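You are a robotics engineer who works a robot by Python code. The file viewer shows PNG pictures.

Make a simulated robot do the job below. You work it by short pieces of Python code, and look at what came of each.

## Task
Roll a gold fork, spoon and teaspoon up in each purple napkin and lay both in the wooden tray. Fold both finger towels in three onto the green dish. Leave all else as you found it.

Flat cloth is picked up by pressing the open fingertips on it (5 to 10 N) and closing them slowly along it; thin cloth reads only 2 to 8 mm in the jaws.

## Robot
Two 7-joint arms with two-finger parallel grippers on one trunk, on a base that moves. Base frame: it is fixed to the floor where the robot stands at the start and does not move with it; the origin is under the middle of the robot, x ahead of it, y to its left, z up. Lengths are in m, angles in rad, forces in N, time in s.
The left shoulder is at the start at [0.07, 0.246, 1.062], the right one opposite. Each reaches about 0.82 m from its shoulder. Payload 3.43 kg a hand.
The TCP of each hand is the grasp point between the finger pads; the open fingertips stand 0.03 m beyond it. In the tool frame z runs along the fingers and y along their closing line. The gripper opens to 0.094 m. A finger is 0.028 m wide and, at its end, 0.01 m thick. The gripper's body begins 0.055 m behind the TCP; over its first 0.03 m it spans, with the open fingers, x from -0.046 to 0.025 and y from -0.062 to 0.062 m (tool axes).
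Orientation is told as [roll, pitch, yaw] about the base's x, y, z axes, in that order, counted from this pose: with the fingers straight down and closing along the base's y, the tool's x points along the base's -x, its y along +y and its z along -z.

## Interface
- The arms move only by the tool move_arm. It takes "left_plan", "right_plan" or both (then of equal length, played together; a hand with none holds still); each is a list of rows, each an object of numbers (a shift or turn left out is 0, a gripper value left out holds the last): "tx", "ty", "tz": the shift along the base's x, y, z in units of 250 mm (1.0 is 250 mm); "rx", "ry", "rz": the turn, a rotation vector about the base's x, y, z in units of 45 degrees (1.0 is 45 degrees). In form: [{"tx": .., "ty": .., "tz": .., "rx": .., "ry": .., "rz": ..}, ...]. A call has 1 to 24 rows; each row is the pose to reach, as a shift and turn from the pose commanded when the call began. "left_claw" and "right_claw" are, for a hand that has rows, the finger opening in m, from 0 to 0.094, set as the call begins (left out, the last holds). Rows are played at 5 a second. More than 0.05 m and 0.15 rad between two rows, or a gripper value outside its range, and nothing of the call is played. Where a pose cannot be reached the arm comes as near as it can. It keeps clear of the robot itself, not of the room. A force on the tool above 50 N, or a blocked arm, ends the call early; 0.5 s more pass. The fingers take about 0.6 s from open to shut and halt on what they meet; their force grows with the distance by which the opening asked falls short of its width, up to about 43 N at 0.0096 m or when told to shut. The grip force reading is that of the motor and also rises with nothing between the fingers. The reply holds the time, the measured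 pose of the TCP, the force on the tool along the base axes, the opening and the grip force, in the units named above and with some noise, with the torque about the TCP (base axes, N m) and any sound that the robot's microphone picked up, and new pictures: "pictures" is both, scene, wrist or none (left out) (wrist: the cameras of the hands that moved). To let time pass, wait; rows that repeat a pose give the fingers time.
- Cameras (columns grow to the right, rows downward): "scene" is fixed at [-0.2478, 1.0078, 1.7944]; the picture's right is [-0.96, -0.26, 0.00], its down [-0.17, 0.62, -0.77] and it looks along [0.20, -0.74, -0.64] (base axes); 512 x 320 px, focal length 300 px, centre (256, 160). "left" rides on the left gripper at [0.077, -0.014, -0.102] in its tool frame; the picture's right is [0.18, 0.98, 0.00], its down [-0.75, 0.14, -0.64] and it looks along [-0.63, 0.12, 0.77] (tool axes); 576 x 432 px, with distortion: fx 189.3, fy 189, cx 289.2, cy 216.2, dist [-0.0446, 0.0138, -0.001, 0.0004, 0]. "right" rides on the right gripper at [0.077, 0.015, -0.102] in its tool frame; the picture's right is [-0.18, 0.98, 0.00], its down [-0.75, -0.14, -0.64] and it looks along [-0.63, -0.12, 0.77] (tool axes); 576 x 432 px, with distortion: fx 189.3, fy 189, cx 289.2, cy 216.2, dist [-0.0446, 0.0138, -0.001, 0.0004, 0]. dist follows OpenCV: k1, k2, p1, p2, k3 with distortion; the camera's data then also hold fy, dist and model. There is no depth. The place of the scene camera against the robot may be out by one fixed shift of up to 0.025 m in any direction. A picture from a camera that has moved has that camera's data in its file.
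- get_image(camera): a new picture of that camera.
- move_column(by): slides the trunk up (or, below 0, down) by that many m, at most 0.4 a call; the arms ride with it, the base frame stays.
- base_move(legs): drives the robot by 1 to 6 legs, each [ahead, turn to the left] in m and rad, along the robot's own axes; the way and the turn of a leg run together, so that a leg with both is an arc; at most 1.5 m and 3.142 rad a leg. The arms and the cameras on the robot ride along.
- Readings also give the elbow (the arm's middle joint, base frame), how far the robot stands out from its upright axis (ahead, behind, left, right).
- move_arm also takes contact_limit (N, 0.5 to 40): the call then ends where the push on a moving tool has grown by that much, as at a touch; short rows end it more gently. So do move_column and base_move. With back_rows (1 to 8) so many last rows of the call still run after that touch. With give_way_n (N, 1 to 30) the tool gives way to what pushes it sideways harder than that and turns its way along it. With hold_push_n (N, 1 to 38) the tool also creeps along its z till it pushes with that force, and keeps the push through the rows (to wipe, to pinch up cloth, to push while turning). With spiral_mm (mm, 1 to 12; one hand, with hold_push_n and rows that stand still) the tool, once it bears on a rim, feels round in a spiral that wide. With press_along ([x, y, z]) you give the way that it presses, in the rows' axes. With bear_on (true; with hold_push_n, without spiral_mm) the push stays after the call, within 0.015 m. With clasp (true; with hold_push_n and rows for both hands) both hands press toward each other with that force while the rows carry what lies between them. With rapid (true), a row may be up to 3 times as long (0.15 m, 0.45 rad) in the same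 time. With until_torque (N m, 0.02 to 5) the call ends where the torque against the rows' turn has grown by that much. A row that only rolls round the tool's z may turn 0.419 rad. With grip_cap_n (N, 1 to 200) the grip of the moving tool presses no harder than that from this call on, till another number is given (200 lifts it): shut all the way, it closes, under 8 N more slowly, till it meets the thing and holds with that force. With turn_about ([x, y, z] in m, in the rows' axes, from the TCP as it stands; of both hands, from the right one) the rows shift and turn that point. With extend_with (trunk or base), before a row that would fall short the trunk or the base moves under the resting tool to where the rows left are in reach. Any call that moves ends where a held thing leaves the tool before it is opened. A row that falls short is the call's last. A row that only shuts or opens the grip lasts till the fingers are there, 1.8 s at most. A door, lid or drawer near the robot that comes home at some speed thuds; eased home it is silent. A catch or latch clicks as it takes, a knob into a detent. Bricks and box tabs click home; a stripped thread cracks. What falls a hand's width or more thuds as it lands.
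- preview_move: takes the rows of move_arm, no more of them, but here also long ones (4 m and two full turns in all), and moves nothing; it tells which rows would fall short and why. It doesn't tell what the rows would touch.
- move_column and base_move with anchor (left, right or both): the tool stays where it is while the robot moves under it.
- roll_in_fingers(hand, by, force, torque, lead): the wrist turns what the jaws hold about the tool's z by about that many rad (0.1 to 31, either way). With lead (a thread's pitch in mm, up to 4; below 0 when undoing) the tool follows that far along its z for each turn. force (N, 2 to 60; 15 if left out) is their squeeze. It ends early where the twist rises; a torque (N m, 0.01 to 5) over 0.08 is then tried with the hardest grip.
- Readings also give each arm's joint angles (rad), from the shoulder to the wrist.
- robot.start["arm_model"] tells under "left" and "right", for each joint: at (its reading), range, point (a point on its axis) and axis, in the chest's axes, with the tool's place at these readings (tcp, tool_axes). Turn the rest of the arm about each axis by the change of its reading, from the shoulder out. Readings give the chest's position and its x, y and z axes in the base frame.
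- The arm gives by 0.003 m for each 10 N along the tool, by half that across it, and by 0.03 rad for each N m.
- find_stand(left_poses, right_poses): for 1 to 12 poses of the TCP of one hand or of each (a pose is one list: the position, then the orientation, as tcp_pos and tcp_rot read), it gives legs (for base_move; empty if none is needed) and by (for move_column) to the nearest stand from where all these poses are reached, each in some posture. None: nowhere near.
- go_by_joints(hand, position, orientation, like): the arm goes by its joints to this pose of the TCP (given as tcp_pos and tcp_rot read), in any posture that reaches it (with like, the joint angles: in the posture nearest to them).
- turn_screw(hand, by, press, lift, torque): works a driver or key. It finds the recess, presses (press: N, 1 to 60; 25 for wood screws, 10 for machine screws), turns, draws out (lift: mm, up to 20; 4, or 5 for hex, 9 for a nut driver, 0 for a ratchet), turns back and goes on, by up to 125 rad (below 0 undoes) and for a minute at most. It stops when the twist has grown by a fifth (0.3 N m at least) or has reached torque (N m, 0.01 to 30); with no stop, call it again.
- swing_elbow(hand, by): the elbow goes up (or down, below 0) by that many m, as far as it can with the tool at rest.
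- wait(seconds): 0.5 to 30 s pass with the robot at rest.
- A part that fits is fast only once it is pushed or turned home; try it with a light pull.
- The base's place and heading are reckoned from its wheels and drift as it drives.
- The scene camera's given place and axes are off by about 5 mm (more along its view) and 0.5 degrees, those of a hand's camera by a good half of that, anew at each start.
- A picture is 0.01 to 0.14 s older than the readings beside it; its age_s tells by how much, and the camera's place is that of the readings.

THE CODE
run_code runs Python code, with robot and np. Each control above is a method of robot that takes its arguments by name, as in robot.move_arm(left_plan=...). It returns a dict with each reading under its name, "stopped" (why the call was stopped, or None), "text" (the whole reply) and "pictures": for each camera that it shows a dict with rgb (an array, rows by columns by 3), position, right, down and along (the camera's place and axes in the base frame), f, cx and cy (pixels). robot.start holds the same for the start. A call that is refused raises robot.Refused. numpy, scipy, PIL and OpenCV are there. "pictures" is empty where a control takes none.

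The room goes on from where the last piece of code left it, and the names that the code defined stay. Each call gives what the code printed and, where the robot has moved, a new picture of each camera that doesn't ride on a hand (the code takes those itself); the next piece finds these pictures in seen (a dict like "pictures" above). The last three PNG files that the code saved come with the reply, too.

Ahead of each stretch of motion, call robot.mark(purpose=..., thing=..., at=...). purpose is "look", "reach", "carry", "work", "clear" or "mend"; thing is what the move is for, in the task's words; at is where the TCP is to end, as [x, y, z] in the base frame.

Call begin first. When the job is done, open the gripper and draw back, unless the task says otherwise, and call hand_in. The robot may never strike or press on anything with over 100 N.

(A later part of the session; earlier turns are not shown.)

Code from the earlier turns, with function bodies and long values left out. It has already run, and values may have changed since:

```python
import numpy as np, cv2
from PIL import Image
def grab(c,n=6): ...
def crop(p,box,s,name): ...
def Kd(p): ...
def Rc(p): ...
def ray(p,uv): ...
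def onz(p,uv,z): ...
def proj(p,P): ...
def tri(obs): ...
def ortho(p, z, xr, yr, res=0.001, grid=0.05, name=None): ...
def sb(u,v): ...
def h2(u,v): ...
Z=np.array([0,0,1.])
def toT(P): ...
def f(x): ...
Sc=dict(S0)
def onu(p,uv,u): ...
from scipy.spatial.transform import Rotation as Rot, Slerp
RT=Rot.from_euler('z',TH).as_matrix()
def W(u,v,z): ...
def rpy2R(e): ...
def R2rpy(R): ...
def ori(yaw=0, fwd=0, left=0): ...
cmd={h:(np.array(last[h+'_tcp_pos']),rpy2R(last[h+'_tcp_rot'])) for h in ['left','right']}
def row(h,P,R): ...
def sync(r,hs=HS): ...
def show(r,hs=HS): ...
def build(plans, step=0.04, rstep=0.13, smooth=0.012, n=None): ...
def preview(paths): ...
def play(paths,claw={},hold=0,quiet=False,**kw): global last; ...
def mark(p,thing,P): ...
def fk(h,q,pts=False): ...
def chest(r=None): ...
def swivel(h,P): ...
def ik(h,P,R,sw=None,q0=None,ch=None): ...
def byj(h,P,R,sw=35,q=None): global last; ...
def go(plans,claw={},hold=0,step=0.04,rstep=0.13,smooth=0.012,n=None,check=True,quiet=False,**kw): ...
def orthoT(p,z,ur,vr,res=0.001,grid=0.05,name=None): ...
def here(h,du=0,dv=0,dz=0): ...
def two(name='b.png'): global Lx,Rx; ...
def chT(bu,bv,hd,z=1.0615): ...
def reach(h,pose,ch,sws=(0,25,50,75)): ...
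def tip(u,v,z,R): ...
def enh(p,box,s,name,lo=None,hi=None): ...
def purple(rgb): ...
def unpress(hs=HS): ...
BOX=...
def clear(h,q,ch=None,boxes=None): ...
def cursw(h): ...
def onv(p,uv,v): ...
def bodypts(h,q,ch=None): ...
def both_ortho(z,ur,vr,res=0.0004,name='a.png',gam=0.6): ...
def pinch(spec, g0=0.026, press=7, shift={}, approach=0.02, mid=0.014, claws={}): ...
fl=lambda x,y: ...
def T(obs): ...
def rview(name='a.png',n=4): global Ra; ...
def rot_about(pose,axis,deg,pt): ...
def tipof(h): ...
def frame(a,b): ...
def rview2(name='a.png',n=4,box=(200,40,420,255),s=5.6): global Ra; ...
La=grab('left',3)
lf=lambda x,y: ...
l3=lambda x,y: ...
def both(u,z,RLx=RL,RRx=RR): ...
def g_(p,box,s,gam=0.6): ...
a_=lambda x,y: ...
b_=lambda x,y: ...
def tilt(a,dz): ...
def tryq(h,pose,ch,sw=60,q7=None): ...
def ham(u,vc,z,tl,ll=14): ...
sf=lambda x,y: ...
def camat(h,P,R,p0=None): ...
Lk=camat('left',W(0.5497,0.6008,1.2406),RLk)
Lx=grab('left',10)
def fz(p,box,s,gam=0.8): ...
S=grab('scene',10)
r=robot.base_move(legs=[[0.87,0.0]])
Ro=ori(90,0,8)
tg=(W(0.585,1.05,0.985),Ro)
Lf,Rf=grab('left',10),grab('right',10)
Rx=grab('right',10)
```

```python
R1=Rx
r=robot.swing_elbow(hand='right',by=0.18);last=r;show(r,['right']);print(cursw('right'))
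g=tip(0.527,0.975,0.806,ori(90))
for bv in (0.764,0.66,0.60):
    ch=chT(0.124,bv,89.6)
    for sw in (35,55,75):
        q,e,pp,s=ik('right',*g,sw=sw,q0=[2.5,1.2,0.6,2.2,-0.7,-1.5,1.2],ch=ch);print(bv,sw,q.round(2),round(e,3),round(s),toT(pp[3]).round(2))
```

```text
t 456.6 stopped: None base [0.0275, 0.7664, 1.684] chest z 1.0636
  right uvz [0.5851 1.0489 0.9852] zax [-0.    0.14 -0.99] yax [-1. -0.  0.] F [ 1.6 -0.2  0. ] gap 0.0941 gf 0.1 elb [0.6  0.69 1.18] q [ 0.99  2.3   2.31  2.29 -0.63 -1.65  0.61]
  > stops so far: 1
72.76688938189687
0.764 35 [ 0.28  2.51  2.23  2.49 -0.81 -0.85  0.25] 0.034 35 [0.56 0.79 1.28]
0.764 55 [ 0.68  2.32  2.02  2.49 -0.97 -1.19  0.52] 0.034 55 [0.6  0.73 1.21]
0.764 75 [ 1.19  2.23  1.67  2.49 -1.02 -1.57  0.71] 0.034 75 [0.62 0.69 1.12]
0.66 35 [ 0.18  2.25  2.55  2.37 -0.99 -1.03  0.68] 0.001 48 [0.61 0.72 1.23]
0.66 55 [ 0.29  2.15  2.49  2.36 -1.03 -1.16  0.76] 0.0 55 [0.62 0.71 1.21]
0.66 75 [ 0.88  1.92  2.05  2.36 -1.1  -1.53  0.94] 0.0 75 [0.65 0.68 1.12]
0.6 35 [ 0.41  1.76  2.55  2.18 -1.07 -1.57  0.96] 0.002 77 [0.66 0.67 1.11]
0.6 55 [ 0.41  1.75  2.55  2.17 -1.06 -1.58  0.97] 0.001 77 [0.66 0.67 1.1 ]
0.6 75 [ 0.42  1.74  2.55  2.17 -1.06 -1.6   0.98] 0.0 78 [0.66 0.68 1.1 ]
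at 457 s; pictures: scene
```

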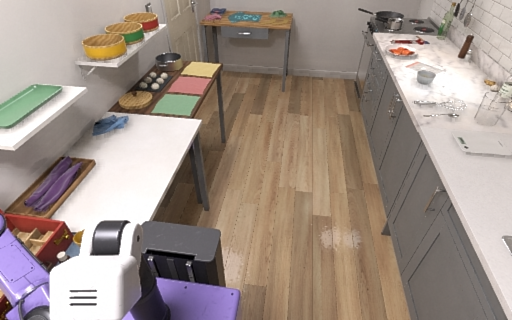

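```python
BOX['board']=([0.57,0.55,0.78],[0.66,0.86,0.94])
ch=chT(0.124,0.764,89.6,1.2)
for yaw in (180,135,0):
  for z in (0.92,0.803):
    q,e,pp,s=ik('right',*tip(0.61,0.94,z,ori(yaw)),sw=cursw('right'),ch=ch);print(yaw,z,q.round(2),round(e,3),round(s),toT(pp[3]).round(2),clear('right',q,ch))
```

```text
180 0.92 [ 1.26  2.48  1.48  2.46 -1.22 -1.42 -1.2 ] 0.0 73 [0.57 0.63 1.26] {}
180 0.803 [ 1.47  2.3   1.    2.28 -1.64 -1.22 -1.16] 0.0 73 [0.6  0.66 1.2 ] {'redbox': (0.033, 'body'), 'board': (0.015, 'body')}
135 0.92 [ 1.26  2.48  1.48  2.46 -1.22 -1.42 -0.41] 0.0 73 [0.57 0.63 1.26] {}
135 0.803 [ 1.47  2.3   0.99  2.28 -1.64 -1.22 -0.38] 0.0 73 [0.6  0.66 1.2 ] {'redbox': (0.007, 'cam'), 'board': (-0.005, 'cam')}
0 0.92 [ 1.26  2.48  1.48  2.46 -1.22 -1.42  1.95] 0.0 73 [0.57 0.63 1.26] {}
0 0.803 [ 1.47  2.3   1.    2.28 -1.64 -1.22  1.98] 0.0 73 [0.6  0.66 1.2 ] {'redbox': (0.025, 'body'), 'board': (0.015, 'body')}
at 457 s; pictures: none, as the robot has not moved
```

```python
for nm,p,z in [('board top',(835,502),0.93),('board top',(835,502),0.96),('box corner',(905,528),0.925),('bottle cap',(688,462),0.89)]:
    print(nm,toT(onz(Lk,(p[0]/3,p[1]/3),z)).round(3))
r=robot.move_column(by=0.135,anchor='right');last=r;sync(r);show(r)
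tg=tip(0.59,0.955,0.915,ori(180))
mark('reach','finger towels',tip(0.61,0.94,0.803,ori(180))[0])
go({'right':[tg]},claw={'right':0.06})
Rx=grab('right',10)
Image.fromarray(g_(Rx,(60,0,520,260),3,1.0)).save('a.png')
Image.fromarray(orthoT(Rx,0.803,(0.42,0.78),(0.80,1.16),res=0.0004,grid=0.02)).save('b.png')
```

```text
board top [0.596 0.805 0.93 ]
board top [0.591 0.788 0.96 ]
box corner [0.66  0.79  0.925]
bottle cap [0.47  0.852 0.89 ]
t 459.2 stopped: None base [0.0275, 0.7664, 1.684] chest z 1.1976
  left uvz [-0.0425  1.1806  1.2544] zax [ 0.01  0.77 -0.64] yax [-0.98  0.12  0.13] F [-2.6  0.  -1.1] gap 0.0318 gf 0.1 elb [-0.36  0.92  1.35] q [ 2.67  1.03  1.19  2.4  -1.14 -1.62  1.66]
  right uvz [0.5853 1.0492 0.9846] zax [-0.    0.14 -0.99] yax [-1. -0.  0.] F [1.5 0.4 1. ] gap 0.0941 gf 0.1 elb [0.62 0.71 1.29] q [ 0.97  2.19  1.9   2.36 -1.13 -1.26  0.56]
  > stops so far: 1
t 462.4 stopped: None base [0.0275, 0.7664, 1.684] chest z 1.1976
  right uvz [0.5893 0.9547 0.9457] zax [-0.  0. -1.] yax [ 0. -1. -0.] F [1.9 0.5 0.6] gap 0.0598 gf 0.1 elb [0.59 0.65 1.27] q [ 1.18  2.39  1.54  2.47 -1.24 -1.37 -1.1 ]
  > right joints allow a turn about the tool's z of: [4.538, -1.92]
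  > stops so far: 1
at 462 s; pictures: scene, a.png, b.png
```

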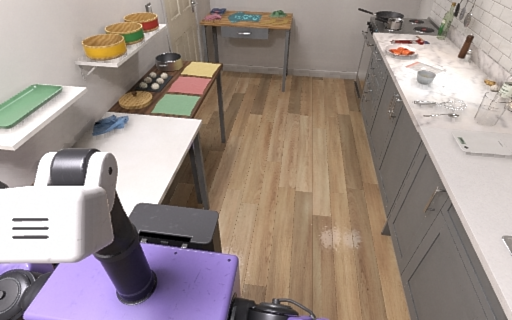

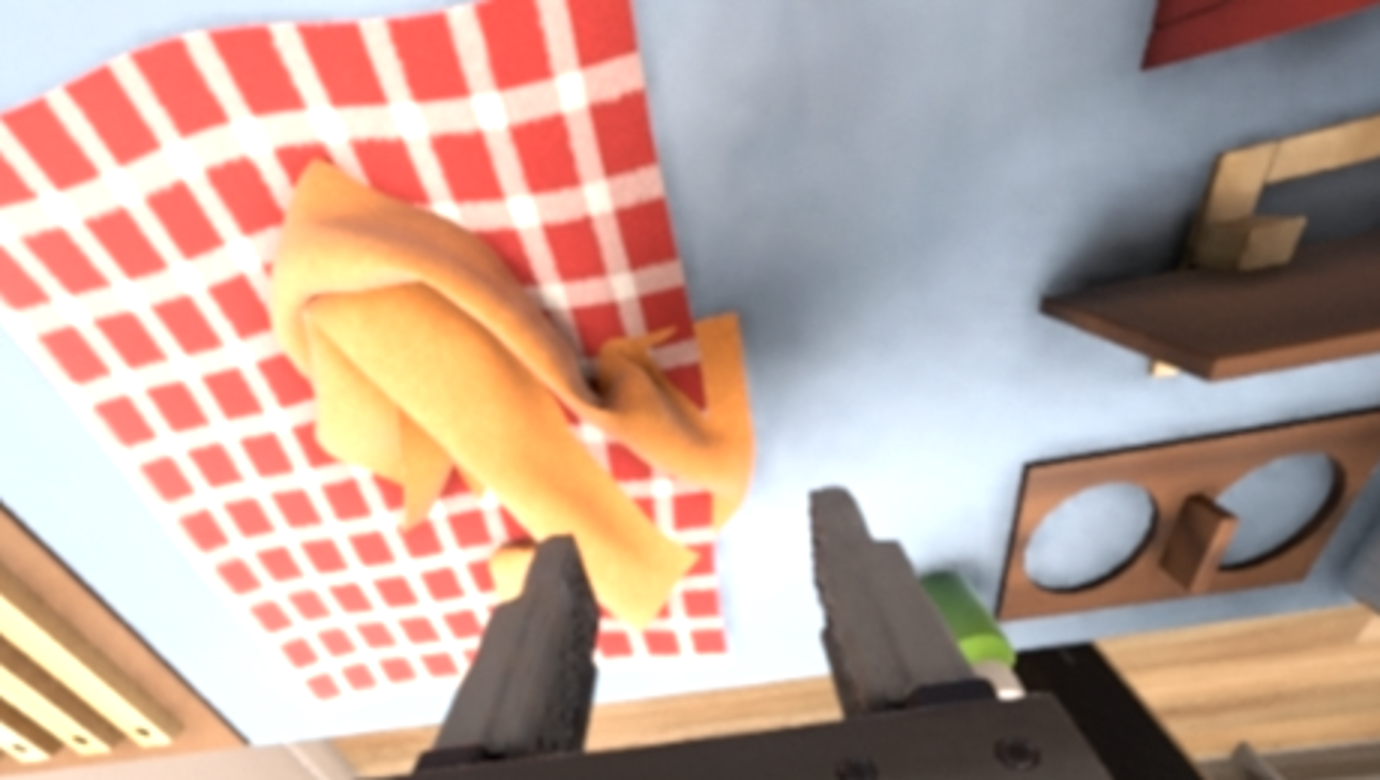

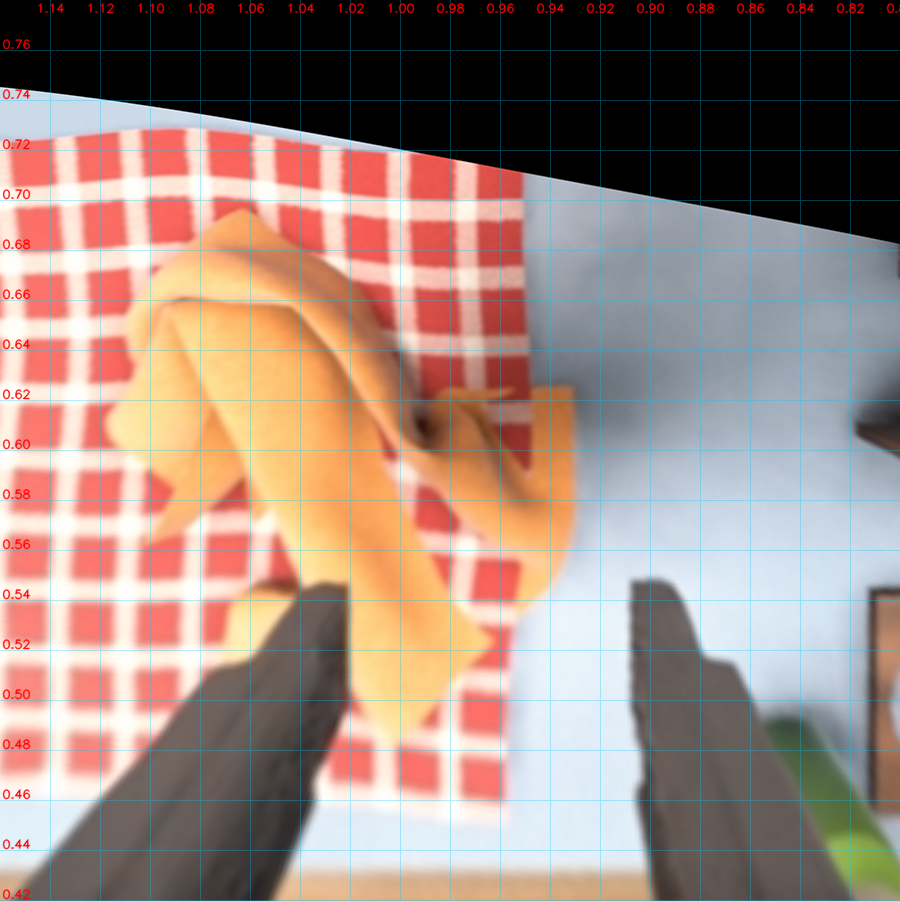

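```python
Rp=ori(270)
ch=chest()
print(tryq('right',tip(0.615,0.932,0.803,Rp),ch,sw=cursw('right'),q7=-2.6))
go({'right':[tip(0.605,0.94,0.88,ori(235)),tip(0.615,0.932,0.835,Rp)]},claw={'right':0.028})
Rx=grab('right',10)
Image.fromarray(g_(Rx,(140,60,440,260),4,1.0)).save('a.png')
Image.fromarray(orthoT(Rx,0.802,(0.54,0.70),(0.88,1.04),res=0.0002,grid=0.01)).save('b.png')
```

```text
r q=[ 1.42  2.28  1.04  2.26 -1.61 -1.2  -2.76] e=0.000 sw=71 elb=[0.6  0.65 1.21] {'redbox': (0.035, 'body'), 'board': (0.029, 'body')}
t 465.6 stopped: None base [0.0275, 0.7664, 1.684] chest z 1.1976
  right uvz [0.615  0.9317 0.8652] zax [-0. -0. -1.] yax [ 1.  0. -0.] F [0.8 0.5 1.2] gap 0.028 gf 0.0 elb [0.59 0.65 1.23] q [ 1.34  2.33  1.18  2.32 -1.5  -1.24 -2.78]
  > right joints allow a turn about the tool's z of: [5.76, -0.175]
  > stops so far: 1
at 466 s; pictures: scene, a.png, b.png
```

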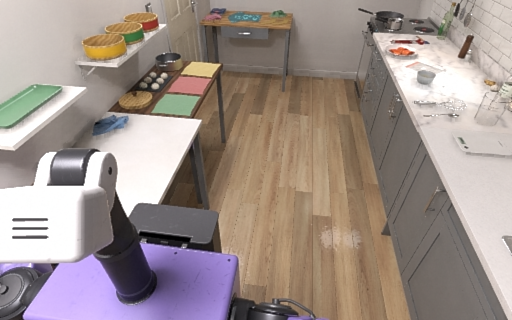

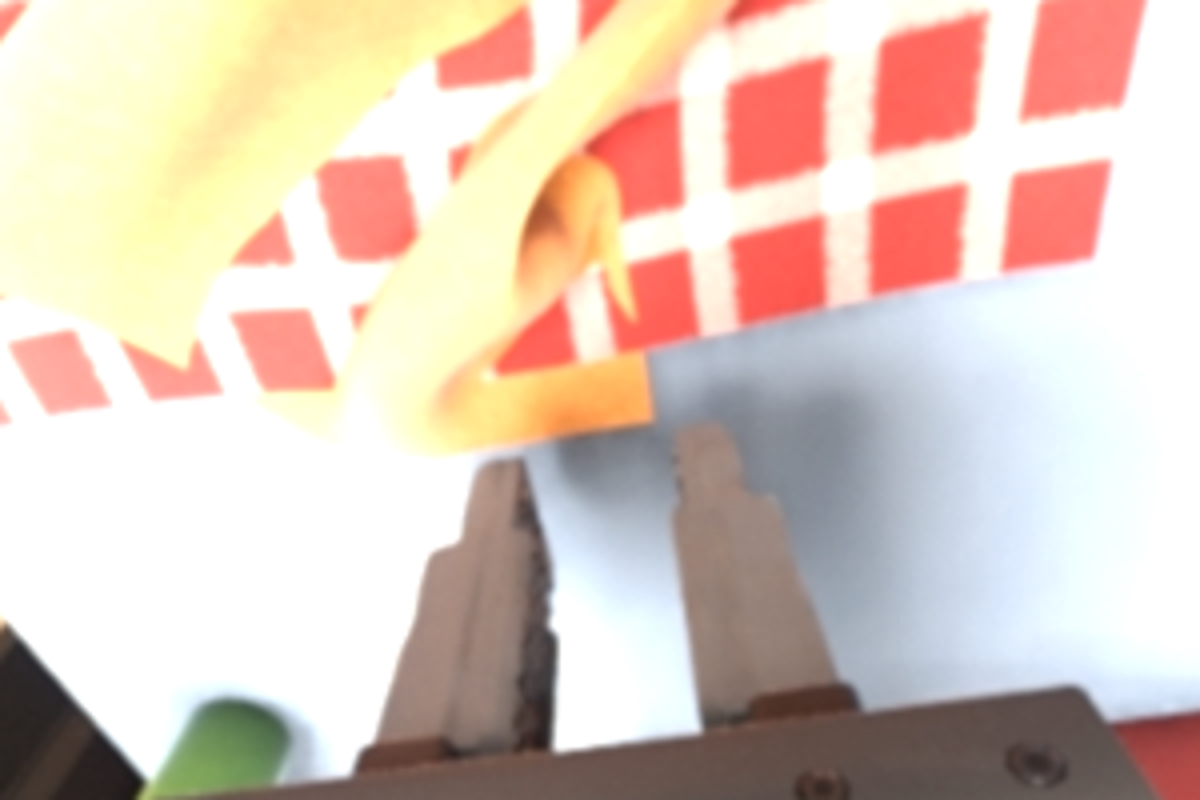

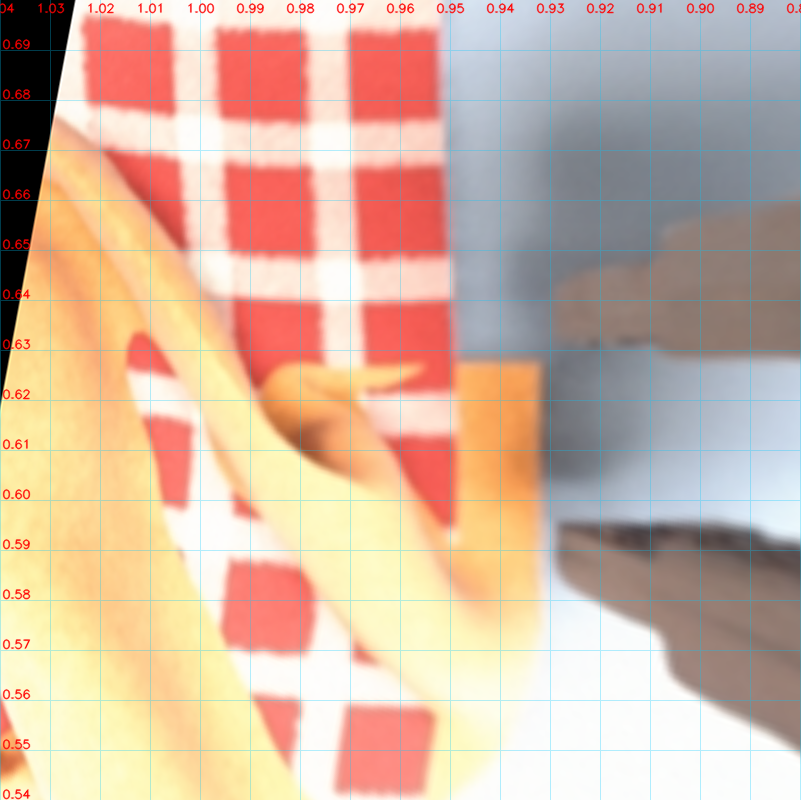

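```python
h='right'
go({h:[tip(0.6165,0.9325,0.814,Rp),tip(0.6165,0.9325,0.8035,Rp)]},step=0.018,smooth=0.004,quiet=True)
play({h:[cmd[h]]},hold=2,hold_push_n=7)
play({h:[cmd[h]]},claw={h:0.014},hold_push_n=7,quiet=True)
r=play({h:[cmd[h]]},claw={h:0.0},hold=1,hold_push_n=6);unpress([h])
Rx=grab('right',6)
Image.fromarray(g_(Rx,(140,60,440,260),4,1.0)).save('a.png')
```

```text
t 467.4 stopped: None base [0.0275, 0.7664, 1.684] chest z 1.1976
  right uvz [0.616  0.9324 0.8313] zax [-0. -0. -1.] yax [ 1.  0. -0.] F [1.  0.3 4. ] gap 0.028 gf 0.0 elb [0.61 0.66 1.22] q [ 1.36  2.25  1.06  2.25 -1.6  -1.15 -2.77]
  > right joints allow a turn about the tool's z of: [5.76, -0.175]
  > stops so far: 1
t 469.0 stopped: None base [0.0275, 0.7664, 1.684] chest z 1.1976
  right uvz [0.6158 0.9327 0.8313] zax [-0. -0. -1.] yax [ 1.  0. -0.] F [ 1.3 -0.4  5.8] gap 0.0018 gf 42.7 elb [0.61 0.66 1.22] q [ 1.36  2.25  1.06  2.25 -1.6  -1.14 -2.78]
  > right joints allow a turn about the tool's z of: [5.76, -0.175]
  > stops so far: 1
at 469 s; pictures: scene, a.png
```

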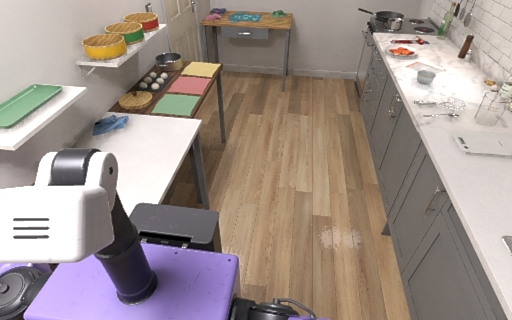

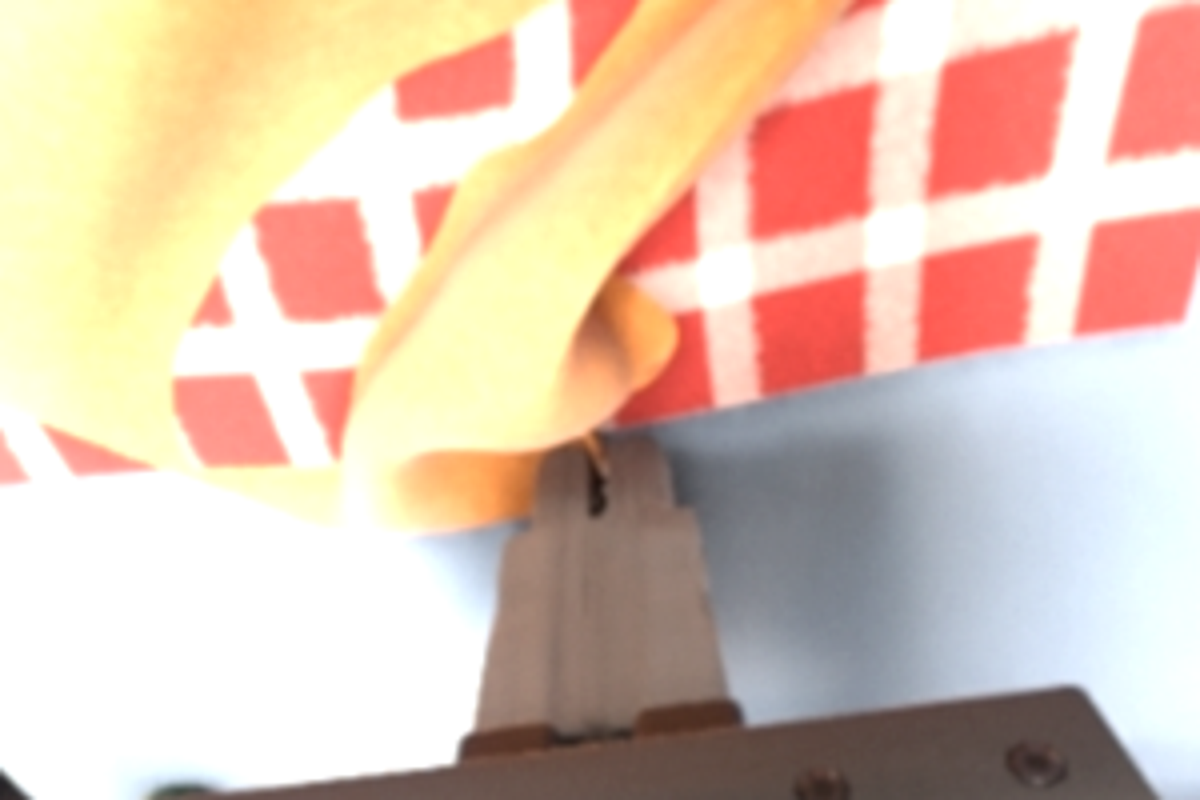

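```python
mark('carry','finger towels',W(0.6,-0.1,0.85))
go({'right':[tip(0.612,0.94,0.84,Rp),tip(0.60,0.99,0.95,ori(250))]},step=0.025)
Rx=grab('right',6)
Image.fromarray(g_(Rx,(60,0,520,260),3,1.0)).save('a.png')
Image.fromarray(orthoT(Rx,0.803,(0.42,0.78),(0.88,1.28),res=0.0005,grid=0.02)).save('b.png')
```

```text
t 471.0 stopped: None base [0.0275, 0.7664, 1.684] chest z 1.1976
  right uvz [0.6002 0.9895 0.9805] zax [ 0.  0. -1.] yax [ 0.94 -0.34  0.  ] F [ 0.7 -0.8 -0.1] gap 0.0018 gf 43.3 elb [0.6  0.66 1.25] q [ 1.26  2.29  1.66  2.39 -1.07 -1.57 -2.22]
  > right joints allow a turn about the tool's z of: [5.585, -0.873]
  > stops so far: 1
at 471 s; pictures: scene, a.png, b.png
```

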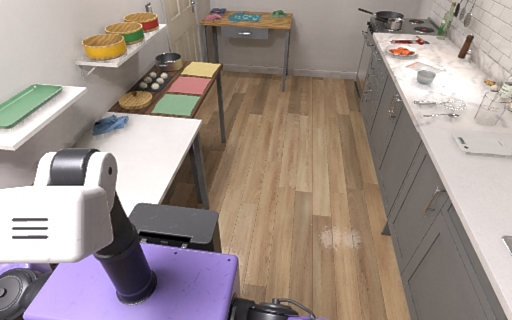

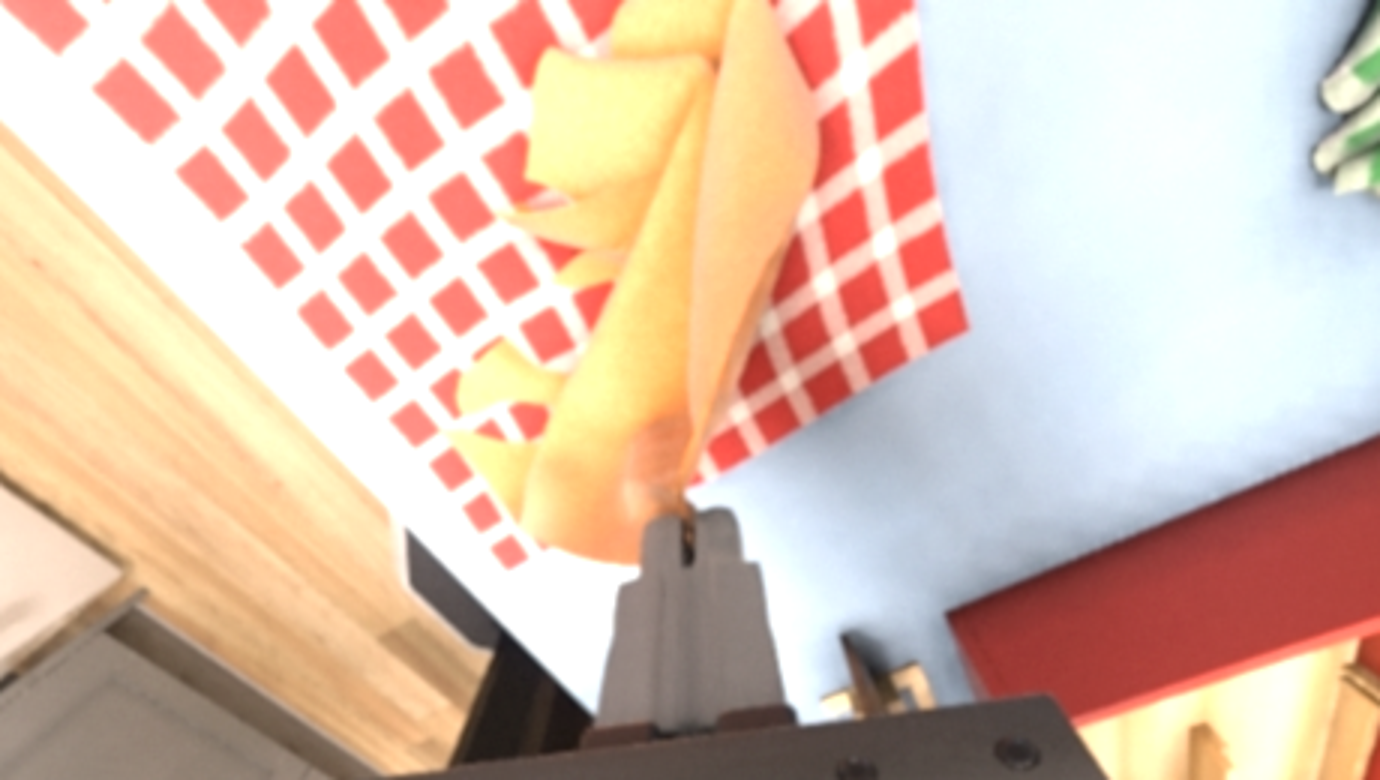

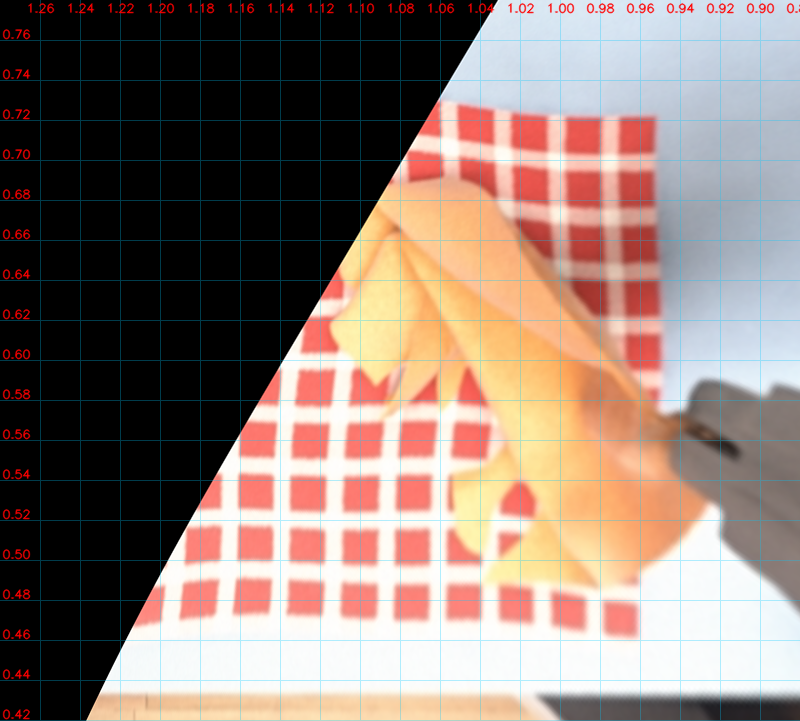

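```python
def Bf(bu,bv,hd):
    Q=Rot.from_euler('z',hd,degrees=True).as_matrix()
    def f(a,l,z,R,istip=True):
        Rr=Q@R;P=W(bu,bv,0)+Q@W(a,l,z)
        return (P-0.03*Rr[:,2] if istip else P,Rr)
    return f
def base():
    x,y,hd=last['robot x, y, heading'];p=toT([x,y,0]);return p[0],p[1],np.degrees(hd)-7
print(base());f=Bf(*base())
RLh=ori(-90,0,-72)
pl={'right':[tip(0.59,1.04,1.13,ori(225)),tip(0.55,1.09,1.25,ori(205)),f(0.43,-0.10,1.29,ori(90,5,8))],
    'left':[f(0.43,0.20,1.2,ori(-30,40,-15)),f(0.43,0.20,1.12,ori(-60,20,-45)),f(0.43,0.14,1.05,RLh)]}
ch=chest()
for w in pl['right']: print(tryq('right',w,ch,sw=65,q7=-1))
for w in pl['left']: print(tryq('left',w,ch,sw=65,q7=1))
print(preview(build(pl)))
```

```text
(np.float64(0.12069568395584138), np.float64(0.7573359636742676), np.float64(89.48609270003062))
r q=[ 0.77  2.37  2.52  2.17 -0.38 -1.82 -1.74] e=0.000 sw=65 elb=[0.58 0.7  1.35] {}
r q=[ 2.95  1.38  0.87  1.84  0.13 -2.84 -0.23] e=0.048 sw=103 elb=[0.65 0.86 1.27] {}
r q=[ 2.51  0.61  1.31  1.62 -0.1  -2.06  0.14] e=0.000 sw=65 elb=[0.51 0.98 1.4 ] {}
l q=[ 2.95  1.28  0.82  2.43 -1.04 -1.41  1.1 ] e=0.001 sw=78 elb=[-0.4   0.87  1.3 ] {}
l q=[ 0.81  1.65  2.55  2.31 -0.72 -1.07 -0.02] e=0.001 sw=90 elb=[-0.42  0.84  1.22] {}
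l q=[ 2.36  1.17  0.42  2.02  0.35 -1.   -1.66] e=0.000 sw=65 elb=[-0.39  0.94  1.27] {}
right hand would fall short: row 8, 9, 10, 11, 12, 13, 14, 15, 16, 17, 18 (row 8: joint 3, 6 at its end (1 is at the shoulder); short by 0.027 m and 0.07 rad; another posture of the arm reaches the last pose; with extend_with the robot looks for a place from which the rows are in reach)
at 471 s; pictures: scene
```

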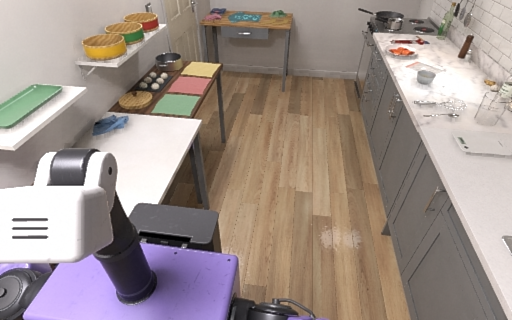

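```python
lift=tip(0.585,1.04,1.15,ori(225,0,0))
print(preview(build({'right':[lift]})))
q1,e,pp,s=ik('right',*lift,sw=72);print(q1.round(2),e,s)
fin=f(0.43,-0.10,1.29,ori(90,5,8))
q2,e,pp,s=ik('right',*fin,sw=65,q0=[2.5,0.6,1.3,1.6,-0.1,-2,0.1]);print(q2.round(2),e,s)
c,C=chest()
for a in np.linspace(0,1,9):
    q=q1*(1-a)+q2*a;t,Rt,pp=fk('right',q,True)
    print(round(a,2),toT(C@t+c).round(2),'z',(RT.T@C@Rt)[:,2].round(2),'elb',toT(C@pp[3]+c).round(2),clear('right',q))
```

```text
every row is in reach
[ 0.9   2.23  2.55  2.15 -0.32 -2.06 -1.53] 0.00043062893122055744 75.73808579815991
[ 2.51  0.61  1.31  1.62 -0.1  -2.06  0.14] 2.4475911451090875e-08 64.9993678837157
0.0 [0.59 1.04 1.18] z [-0.  0. -1.] elb [0.6  0.71 1.32] {}
0.12 [0.56 1.07 1.17] z [-0.22  0.09 -0.97] elb [0.63 0.73 1.27] {}
0.25 [0.53 1.11 1.17] z [-0.39  0.12 -0.91] elb [0.65 0.78 1.23] {'shelf3': (0.055, 'elbow')}
0.38 [0.48 1.15 1.19] z [-0.51  0.09 -0.86] elb [0.66 0.83 1.21] {'shelf3': (0.05, 'elbow')}
0.5 [0.43 1.17 1.21] z [-0.55  0.04 -0.84] elb [0.65 0.89 1.22] {'shelf3': (0.057, 'elbow')}
0.62 [0.37 1.19 1.24] z [-0.52 -0.01 -0.85] elb [0.63 0.94 1.25] {}
0.75 [0.32 1.19 1.27] z [-0.44 -0.03 -0.9 ] elb [0.6  0.97 1.29] {}
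0.88 [0.27 1.19 1.3 ] z [-0.3   0.01 -0.95] elb [0.56 0.99 1.34] {}
1.0 [0.23 1.18 1.32] z [-0.14  0.09 -0.99] elb [0.51 0.98 1.4 ] {}
at 471 s; pictures: scene
```

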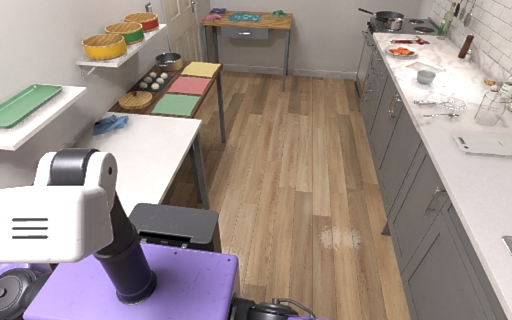

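```python
go({'right':[lift]},step=0.035)
byj('right',*fin,q=q2)
two('b.png')
```

```text
t 473.0 stopped: None base [0.0275, 0.7664, 1.684] chest z 1.1977
  right uvz [0.5851 1.0393 1.1807] zax [ 0. -0. -1.] yax [ 0.71 -0.71  0.  ] F [1.8 0.2 0.6] gap 0.0018 gf 43.1 elb [0.6  0.71 1.32] q [ 0.9   2.24  2.55  2.15 -0.32 -2.06 -1.52]
  > right joints allow a turn about the tool's z of: [4.538, -2.269]
  > stops so far: 1
t 477.2 stopped: None base [0.0275, 0.7664, 1.684] chest z 1.1984
  right uvz [0.2288 1.1834 1.3197] zax [-0.14  0.09 -0.99] yax [-0.02 -1.   -0.08] F [ 1.6 -0.1 -0.5] gap 0.0018 gf 43.0 elb [0.51 0.97 1.41] q [ 2.57  0.6   1.24  1.62 -0.08 -2.02  0.1 ]
  > stops so far: 1
at 481 s; pictures: scene, b.png
```

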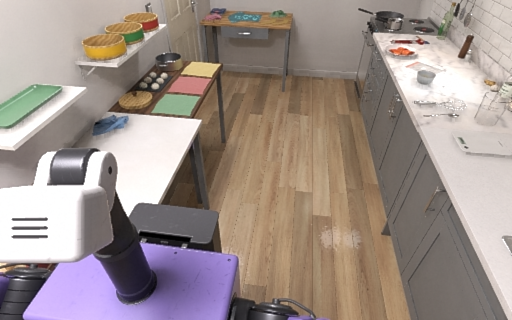

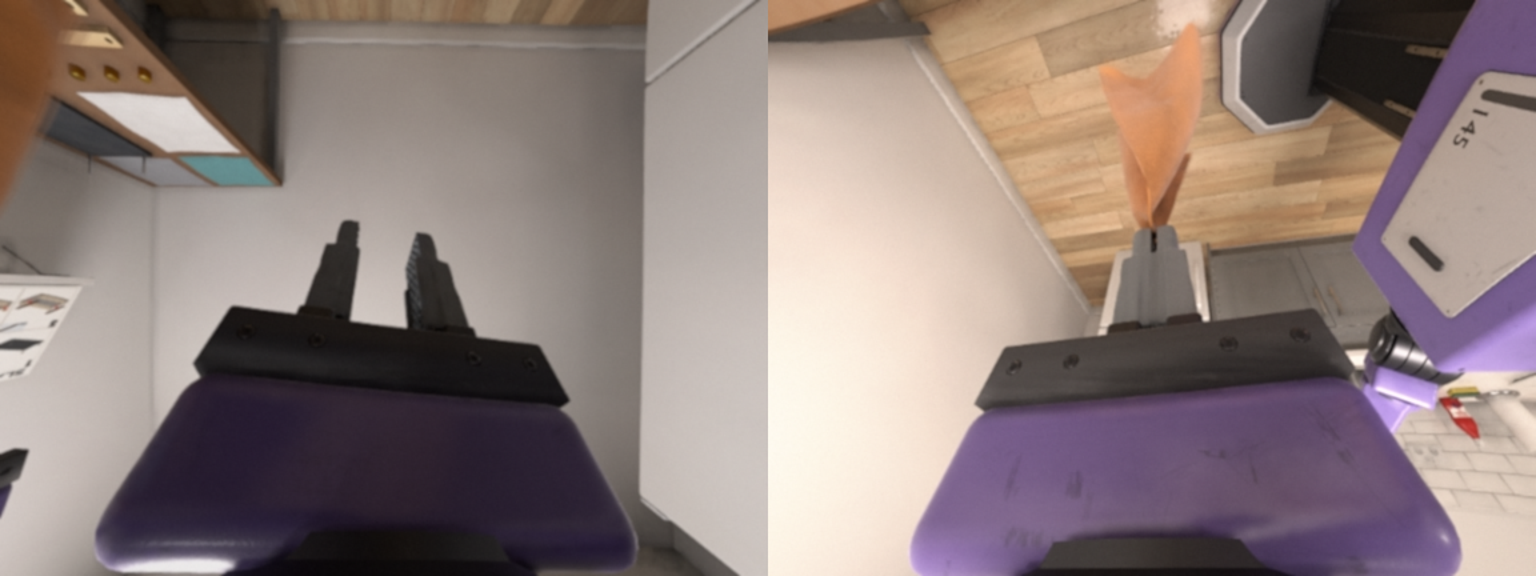

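```python
r=robot.base_move(legs=[[-0.79,0.0],[0.10,np.radians(-89.5)]]);last=r;sync(r);show(r);print(base())
P=toT(tipof('right'));print(P)
pl={'left':[tip(0.62,0.26,1.15,ori(-45,30,-30)),tip(P[0],P[1]+0.20,1.04,RLh)]}
mark('reach','finger towels',pl['left'][-1][0])
print(preview(build(pl)))
```

```text
t 489.4 stopped: None base [0.172, 0.0597, 0.132] chest z 1.1984
  left uvz [0.5994 0.2044 1.2555] zax [ 0.77  0.01 -0.64] yax [0.1  0.99 0.13] F [ 0.1  1.7 -0.9] gap 0.0318 gf 0.2 elb [0.33 0.51 1.35] q [ 2.67  1.02  1.19  2.4  -1.14 -1.62  1.66]
  right uvz [ 0.6077 -0.0666  1.3197] zax [ 0.09  0.14 -0.99] yax [-1.    0.   -0.09] F [ 0.1 -2.2  0.8] gap 0.0018 gf 43.1 elb [ 0.4  -0.35  1.41] q [ 2.57  0.6   1.24  1.62 -0.08 -2.02  0.09]
  > stops so far: 1
(np.float64(0.17799353788359468), np.float64(0.03829347818730156), np.float64(0.5630428957268672))
[ 0.6103 -0.0624  1.2901]
every row is in reach
at 490 s; pictures: scene
```

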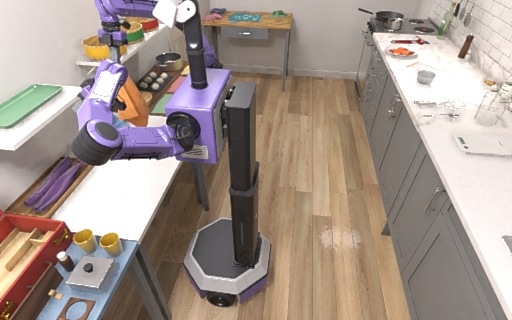

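```python
go(pl,claw={'left':0.05})
def lview(name='a.png',n=6,box=(170,0,430,255),s=4.5):
    global La
    La=grab('left',n)
    a=La['rgb'][box[1]:box[3],box[0]:box[2]]
    Image.fromarray(a[::-1,::-1]).resize((int(a.shape[1]*s),int(a.shape[0]*s)),Image.BICUBIC).save(name)
    return lambda x,y:(box[2]-x/s-0.5,box[3]-y/s-0.5)
fL=lview()
Rx=grab('right',6);crop(Rx,(200,0,380,200),6,'b.png');fR=lambda x,y:(200+x/6-0.5,y/6-0.5)
S=grab('scene',6);crop(S,(80,30,180,170),8,'c.png')
```

```text
t 496.3 stopped: None base [0.1719, 0.0597, 0.132] chest z 1.1984
  left uvz [0.6103 0.1659 1.0497] zax [-0.   -0.95 -0.31] yax [ 1. -0.  0.] F [4.4 1.6 2.7] gap 0.05 gf 0.1 elb [0.36 0.55 1.22] q [ 1.86  1.23  0.99  2.03  0.05 -0.88 -1.48]
  > left joints allow a turn about the tool's z of: [1.745, -5.236]
  > stops so far: 1
at 497 s; pictures: scene, a.png, b.png, c.png
```

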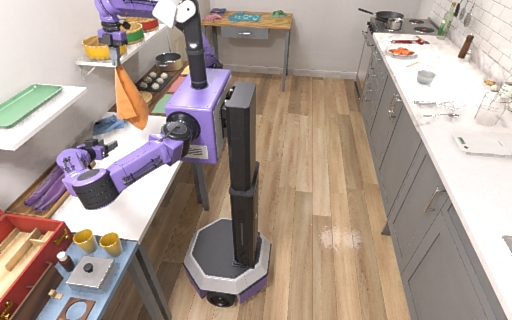

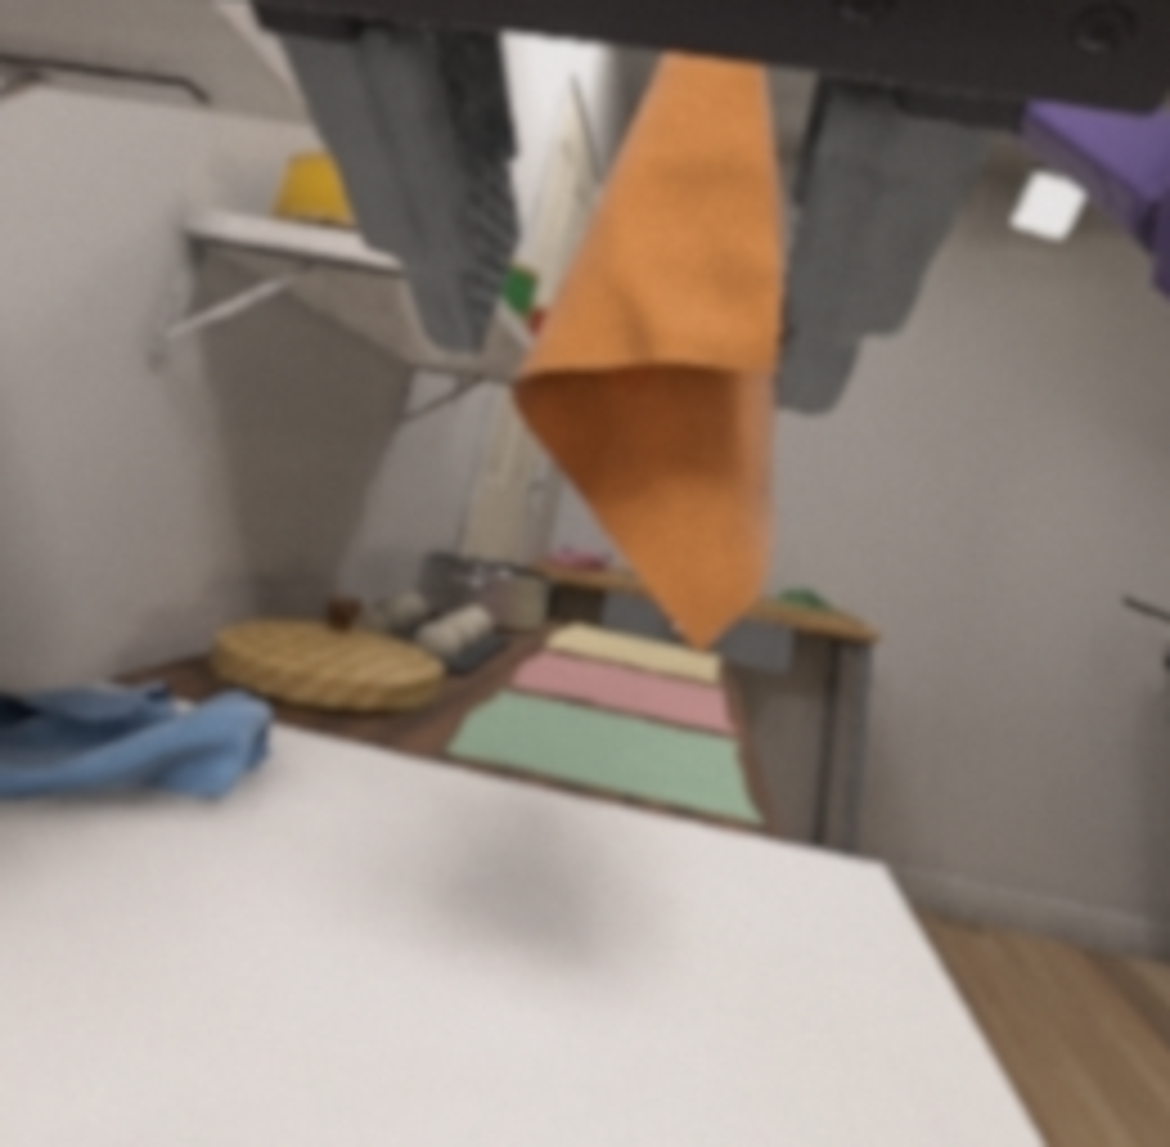

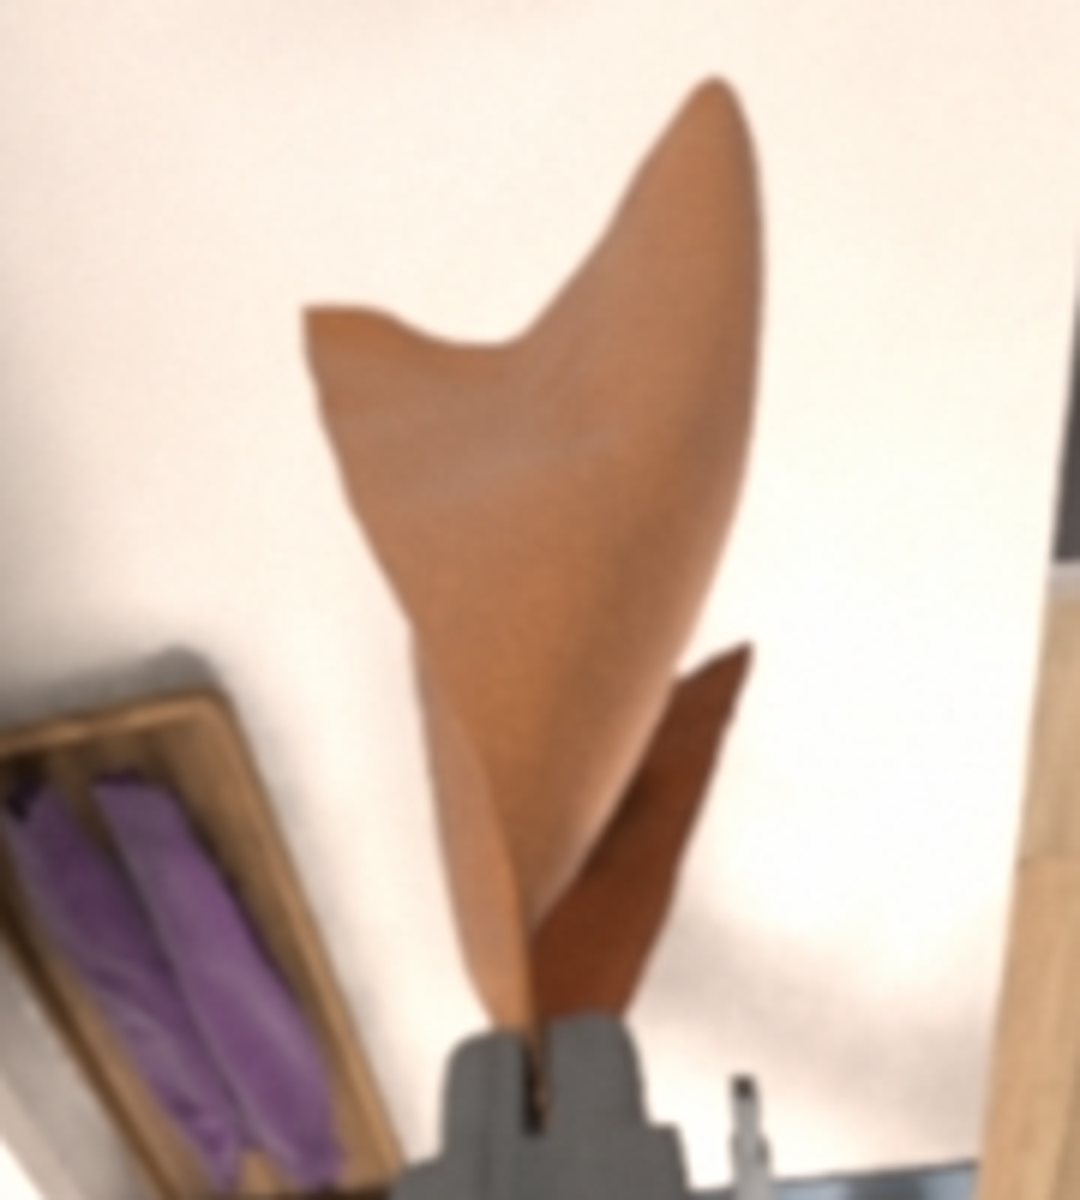

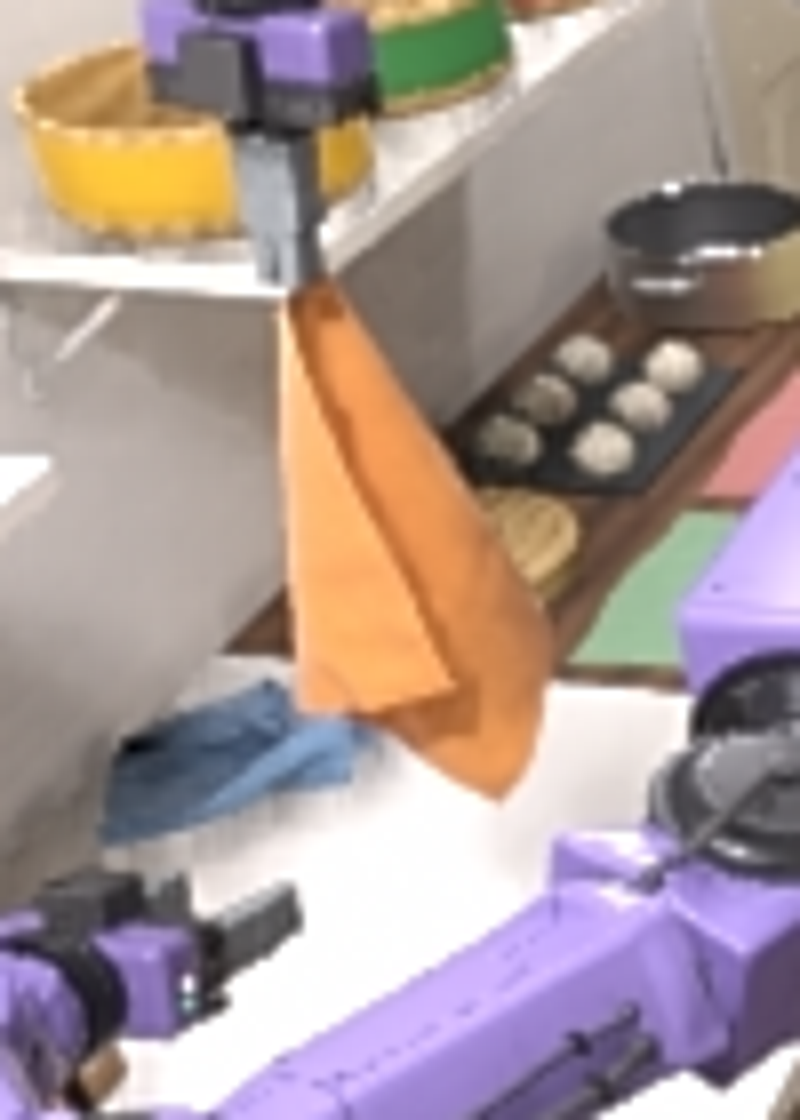

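```python
S2=dict(Sc);S2['rgb']=S['rgb'];sf=lambda x,y:(80+x/8-0.5,30+y/8-0.5)
Pt=toT(tipof('right'))
C1=T([(La,fL(778,370)),(Rx,fR(752,645))]);print('C1',C1,np.linalg.norm(C1[0]-Pt))
print('C1 scene',T([(S2,sf(455,688)),(Rx,fR(752,645))]))
Bt=T([(La,fL(703,648)),(S2,sf(500,800))]);print('bottom',Bt,np.linalg.norm(Bt[0]-Pt))
print('fold',T([(La,fL(515,385)),(S2,sf(298,710))]))
for p in [(752,645),(680,685)]: print(toT(onz(Rx,fR(*p),C1[0][2])))
for z in (1.05,1.03): print('C2',toT(onz(Rx,fR(305,310),z)))
```

```text
C1 (array([ 0.5687, -0.0384,  1.0638]), array([0.0003, 0.0003])) 0.2313167080606521
C1 scene (array([ 0.5654, -0.0411,  1.0662]), array([0.0037, 0.0037]))
bottom (array([ 0.5812, -0.0837,  0.9611]), array([0.0001, 0.0001])) 0.331016165999358
fold (array([ 0.6659, -0.0442,  1.0418]), array([0.0013, 0.0013]))
[ 0.5684 -0.0383  1.0638]
[ 0.589  -0.0309  1.0638]
C2 [ 0.671  -0.1288  1.05  ]
C2 [ 0.6758 -0.1271  1.03  ]
at 497 s; pictures: none, as the robot has not moved
```

```python
Rz=lambda a:Rot.from_euler('z',a,degrees=True).as_matrix()
Rp_=rot_about(cmd['right'],Z,-75,tipof('right'))
RLg=Rz(35)@RLh
go({'right':[Rp_],'left':[tip(0.592,0.030,1.074,RLg)]},claw={'left':0.04},rstep=0.11)
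fL=lview()
Rx=grab('right',6);crop(Rx,(200,0,380,200),6,'b.png')
S=grab('scene',6);crop(S,(80,30,180,170),8,'c.png')
```

```text
Traceback (most recent call last):
  File "code167", line 4, in <module>
    go({'right':[Rp_],'left':[tip(0.592,0.030,1.074,RLg)]},claw={'left':0.04},rstep=0.11)
    ~~^^^^^^^^^^^^^^^^^^^^^^^^^^^^^^^^^^^^^^^^^^^^^^^^^^^^^^^^^^^^^^^^^^^^^^^^^^^^^^^^^^^
  File "code9", line 14, in go
    if 'every row is in reach' not in t or 'short' in t: raise RuntimeError(t)
                                                         ^^^^^^^^^^^^^^^^^^^^^
RuntimeError: left hand would fall short: row 12 (row 12: joint 4 at its end (1 is at the shoulder); short by 0.01 m and 0.052 rad; the last pose is in reach with the trunk moved by 0.05 m; with extend_with the robot looks for a place from which the rows are in reach)
at 497 s; pictures: scene
```

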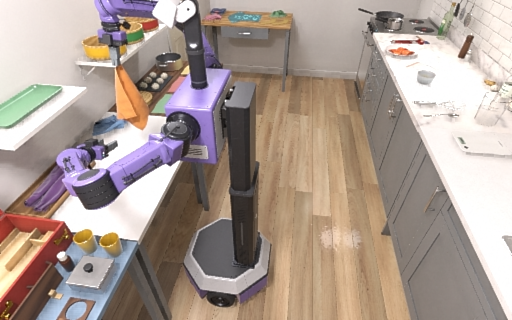

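```python
Rp_=rot_about(cmd['right'],Z,-90,tipof('right'));Rp_=(Rp_[0]-np.array([0,0,0.08]),Rp_[1])
RLg=Rz(20)@RLh
go({'right':[Rp_],'left':[tip(0.615,0.032,0.994,RLg)]},claw={'left':0.04},rstep=0.12)
fL=lview()
Rx=grab('right',6);crop(Rx,(200,0,380,200),6,'b.png')
S=grab('scene',6);crop(S,(80,30,180,170),8,'c.png')
```

```text
t 500.1 stopped: None base [0.1719, 0.0597, 0.132] chest z 1.1984
  right uvz [ 0.6057 -0.0604  1.2399] zax [ 0.14 -0.09 -0.99] yax [ 0.    1.   -0.09] F [-0.4 -0.3  1.2] gap 0.0018 gf 43.2 elb [ 0.37 -0.31  1.44] q [ 2.74  0.43  0.93  1.81 -0.21 -1.74  1.51]
  left uvz [0.6052 0.0588 1.0039] zax [ 0.33 -0.89 -0.31] yax [ 0.94  0.34 -0.  ] F [4.4 1.6 2.3] gap 0.0399 gf 0.1 elb [0.41 0.52 1.18] q [ 1.49  1.03  1.21  2.23 -0.04  0.02 -1.84]
  > left joints allow a turn about the tool's z of: [2.618, -6.283]
  > right joints allow a turn about the tool's z of: [1.745, -5.585]
  > stops so far: 1
at 502 s; pictures: scene, a.png, b.png, c.png
```

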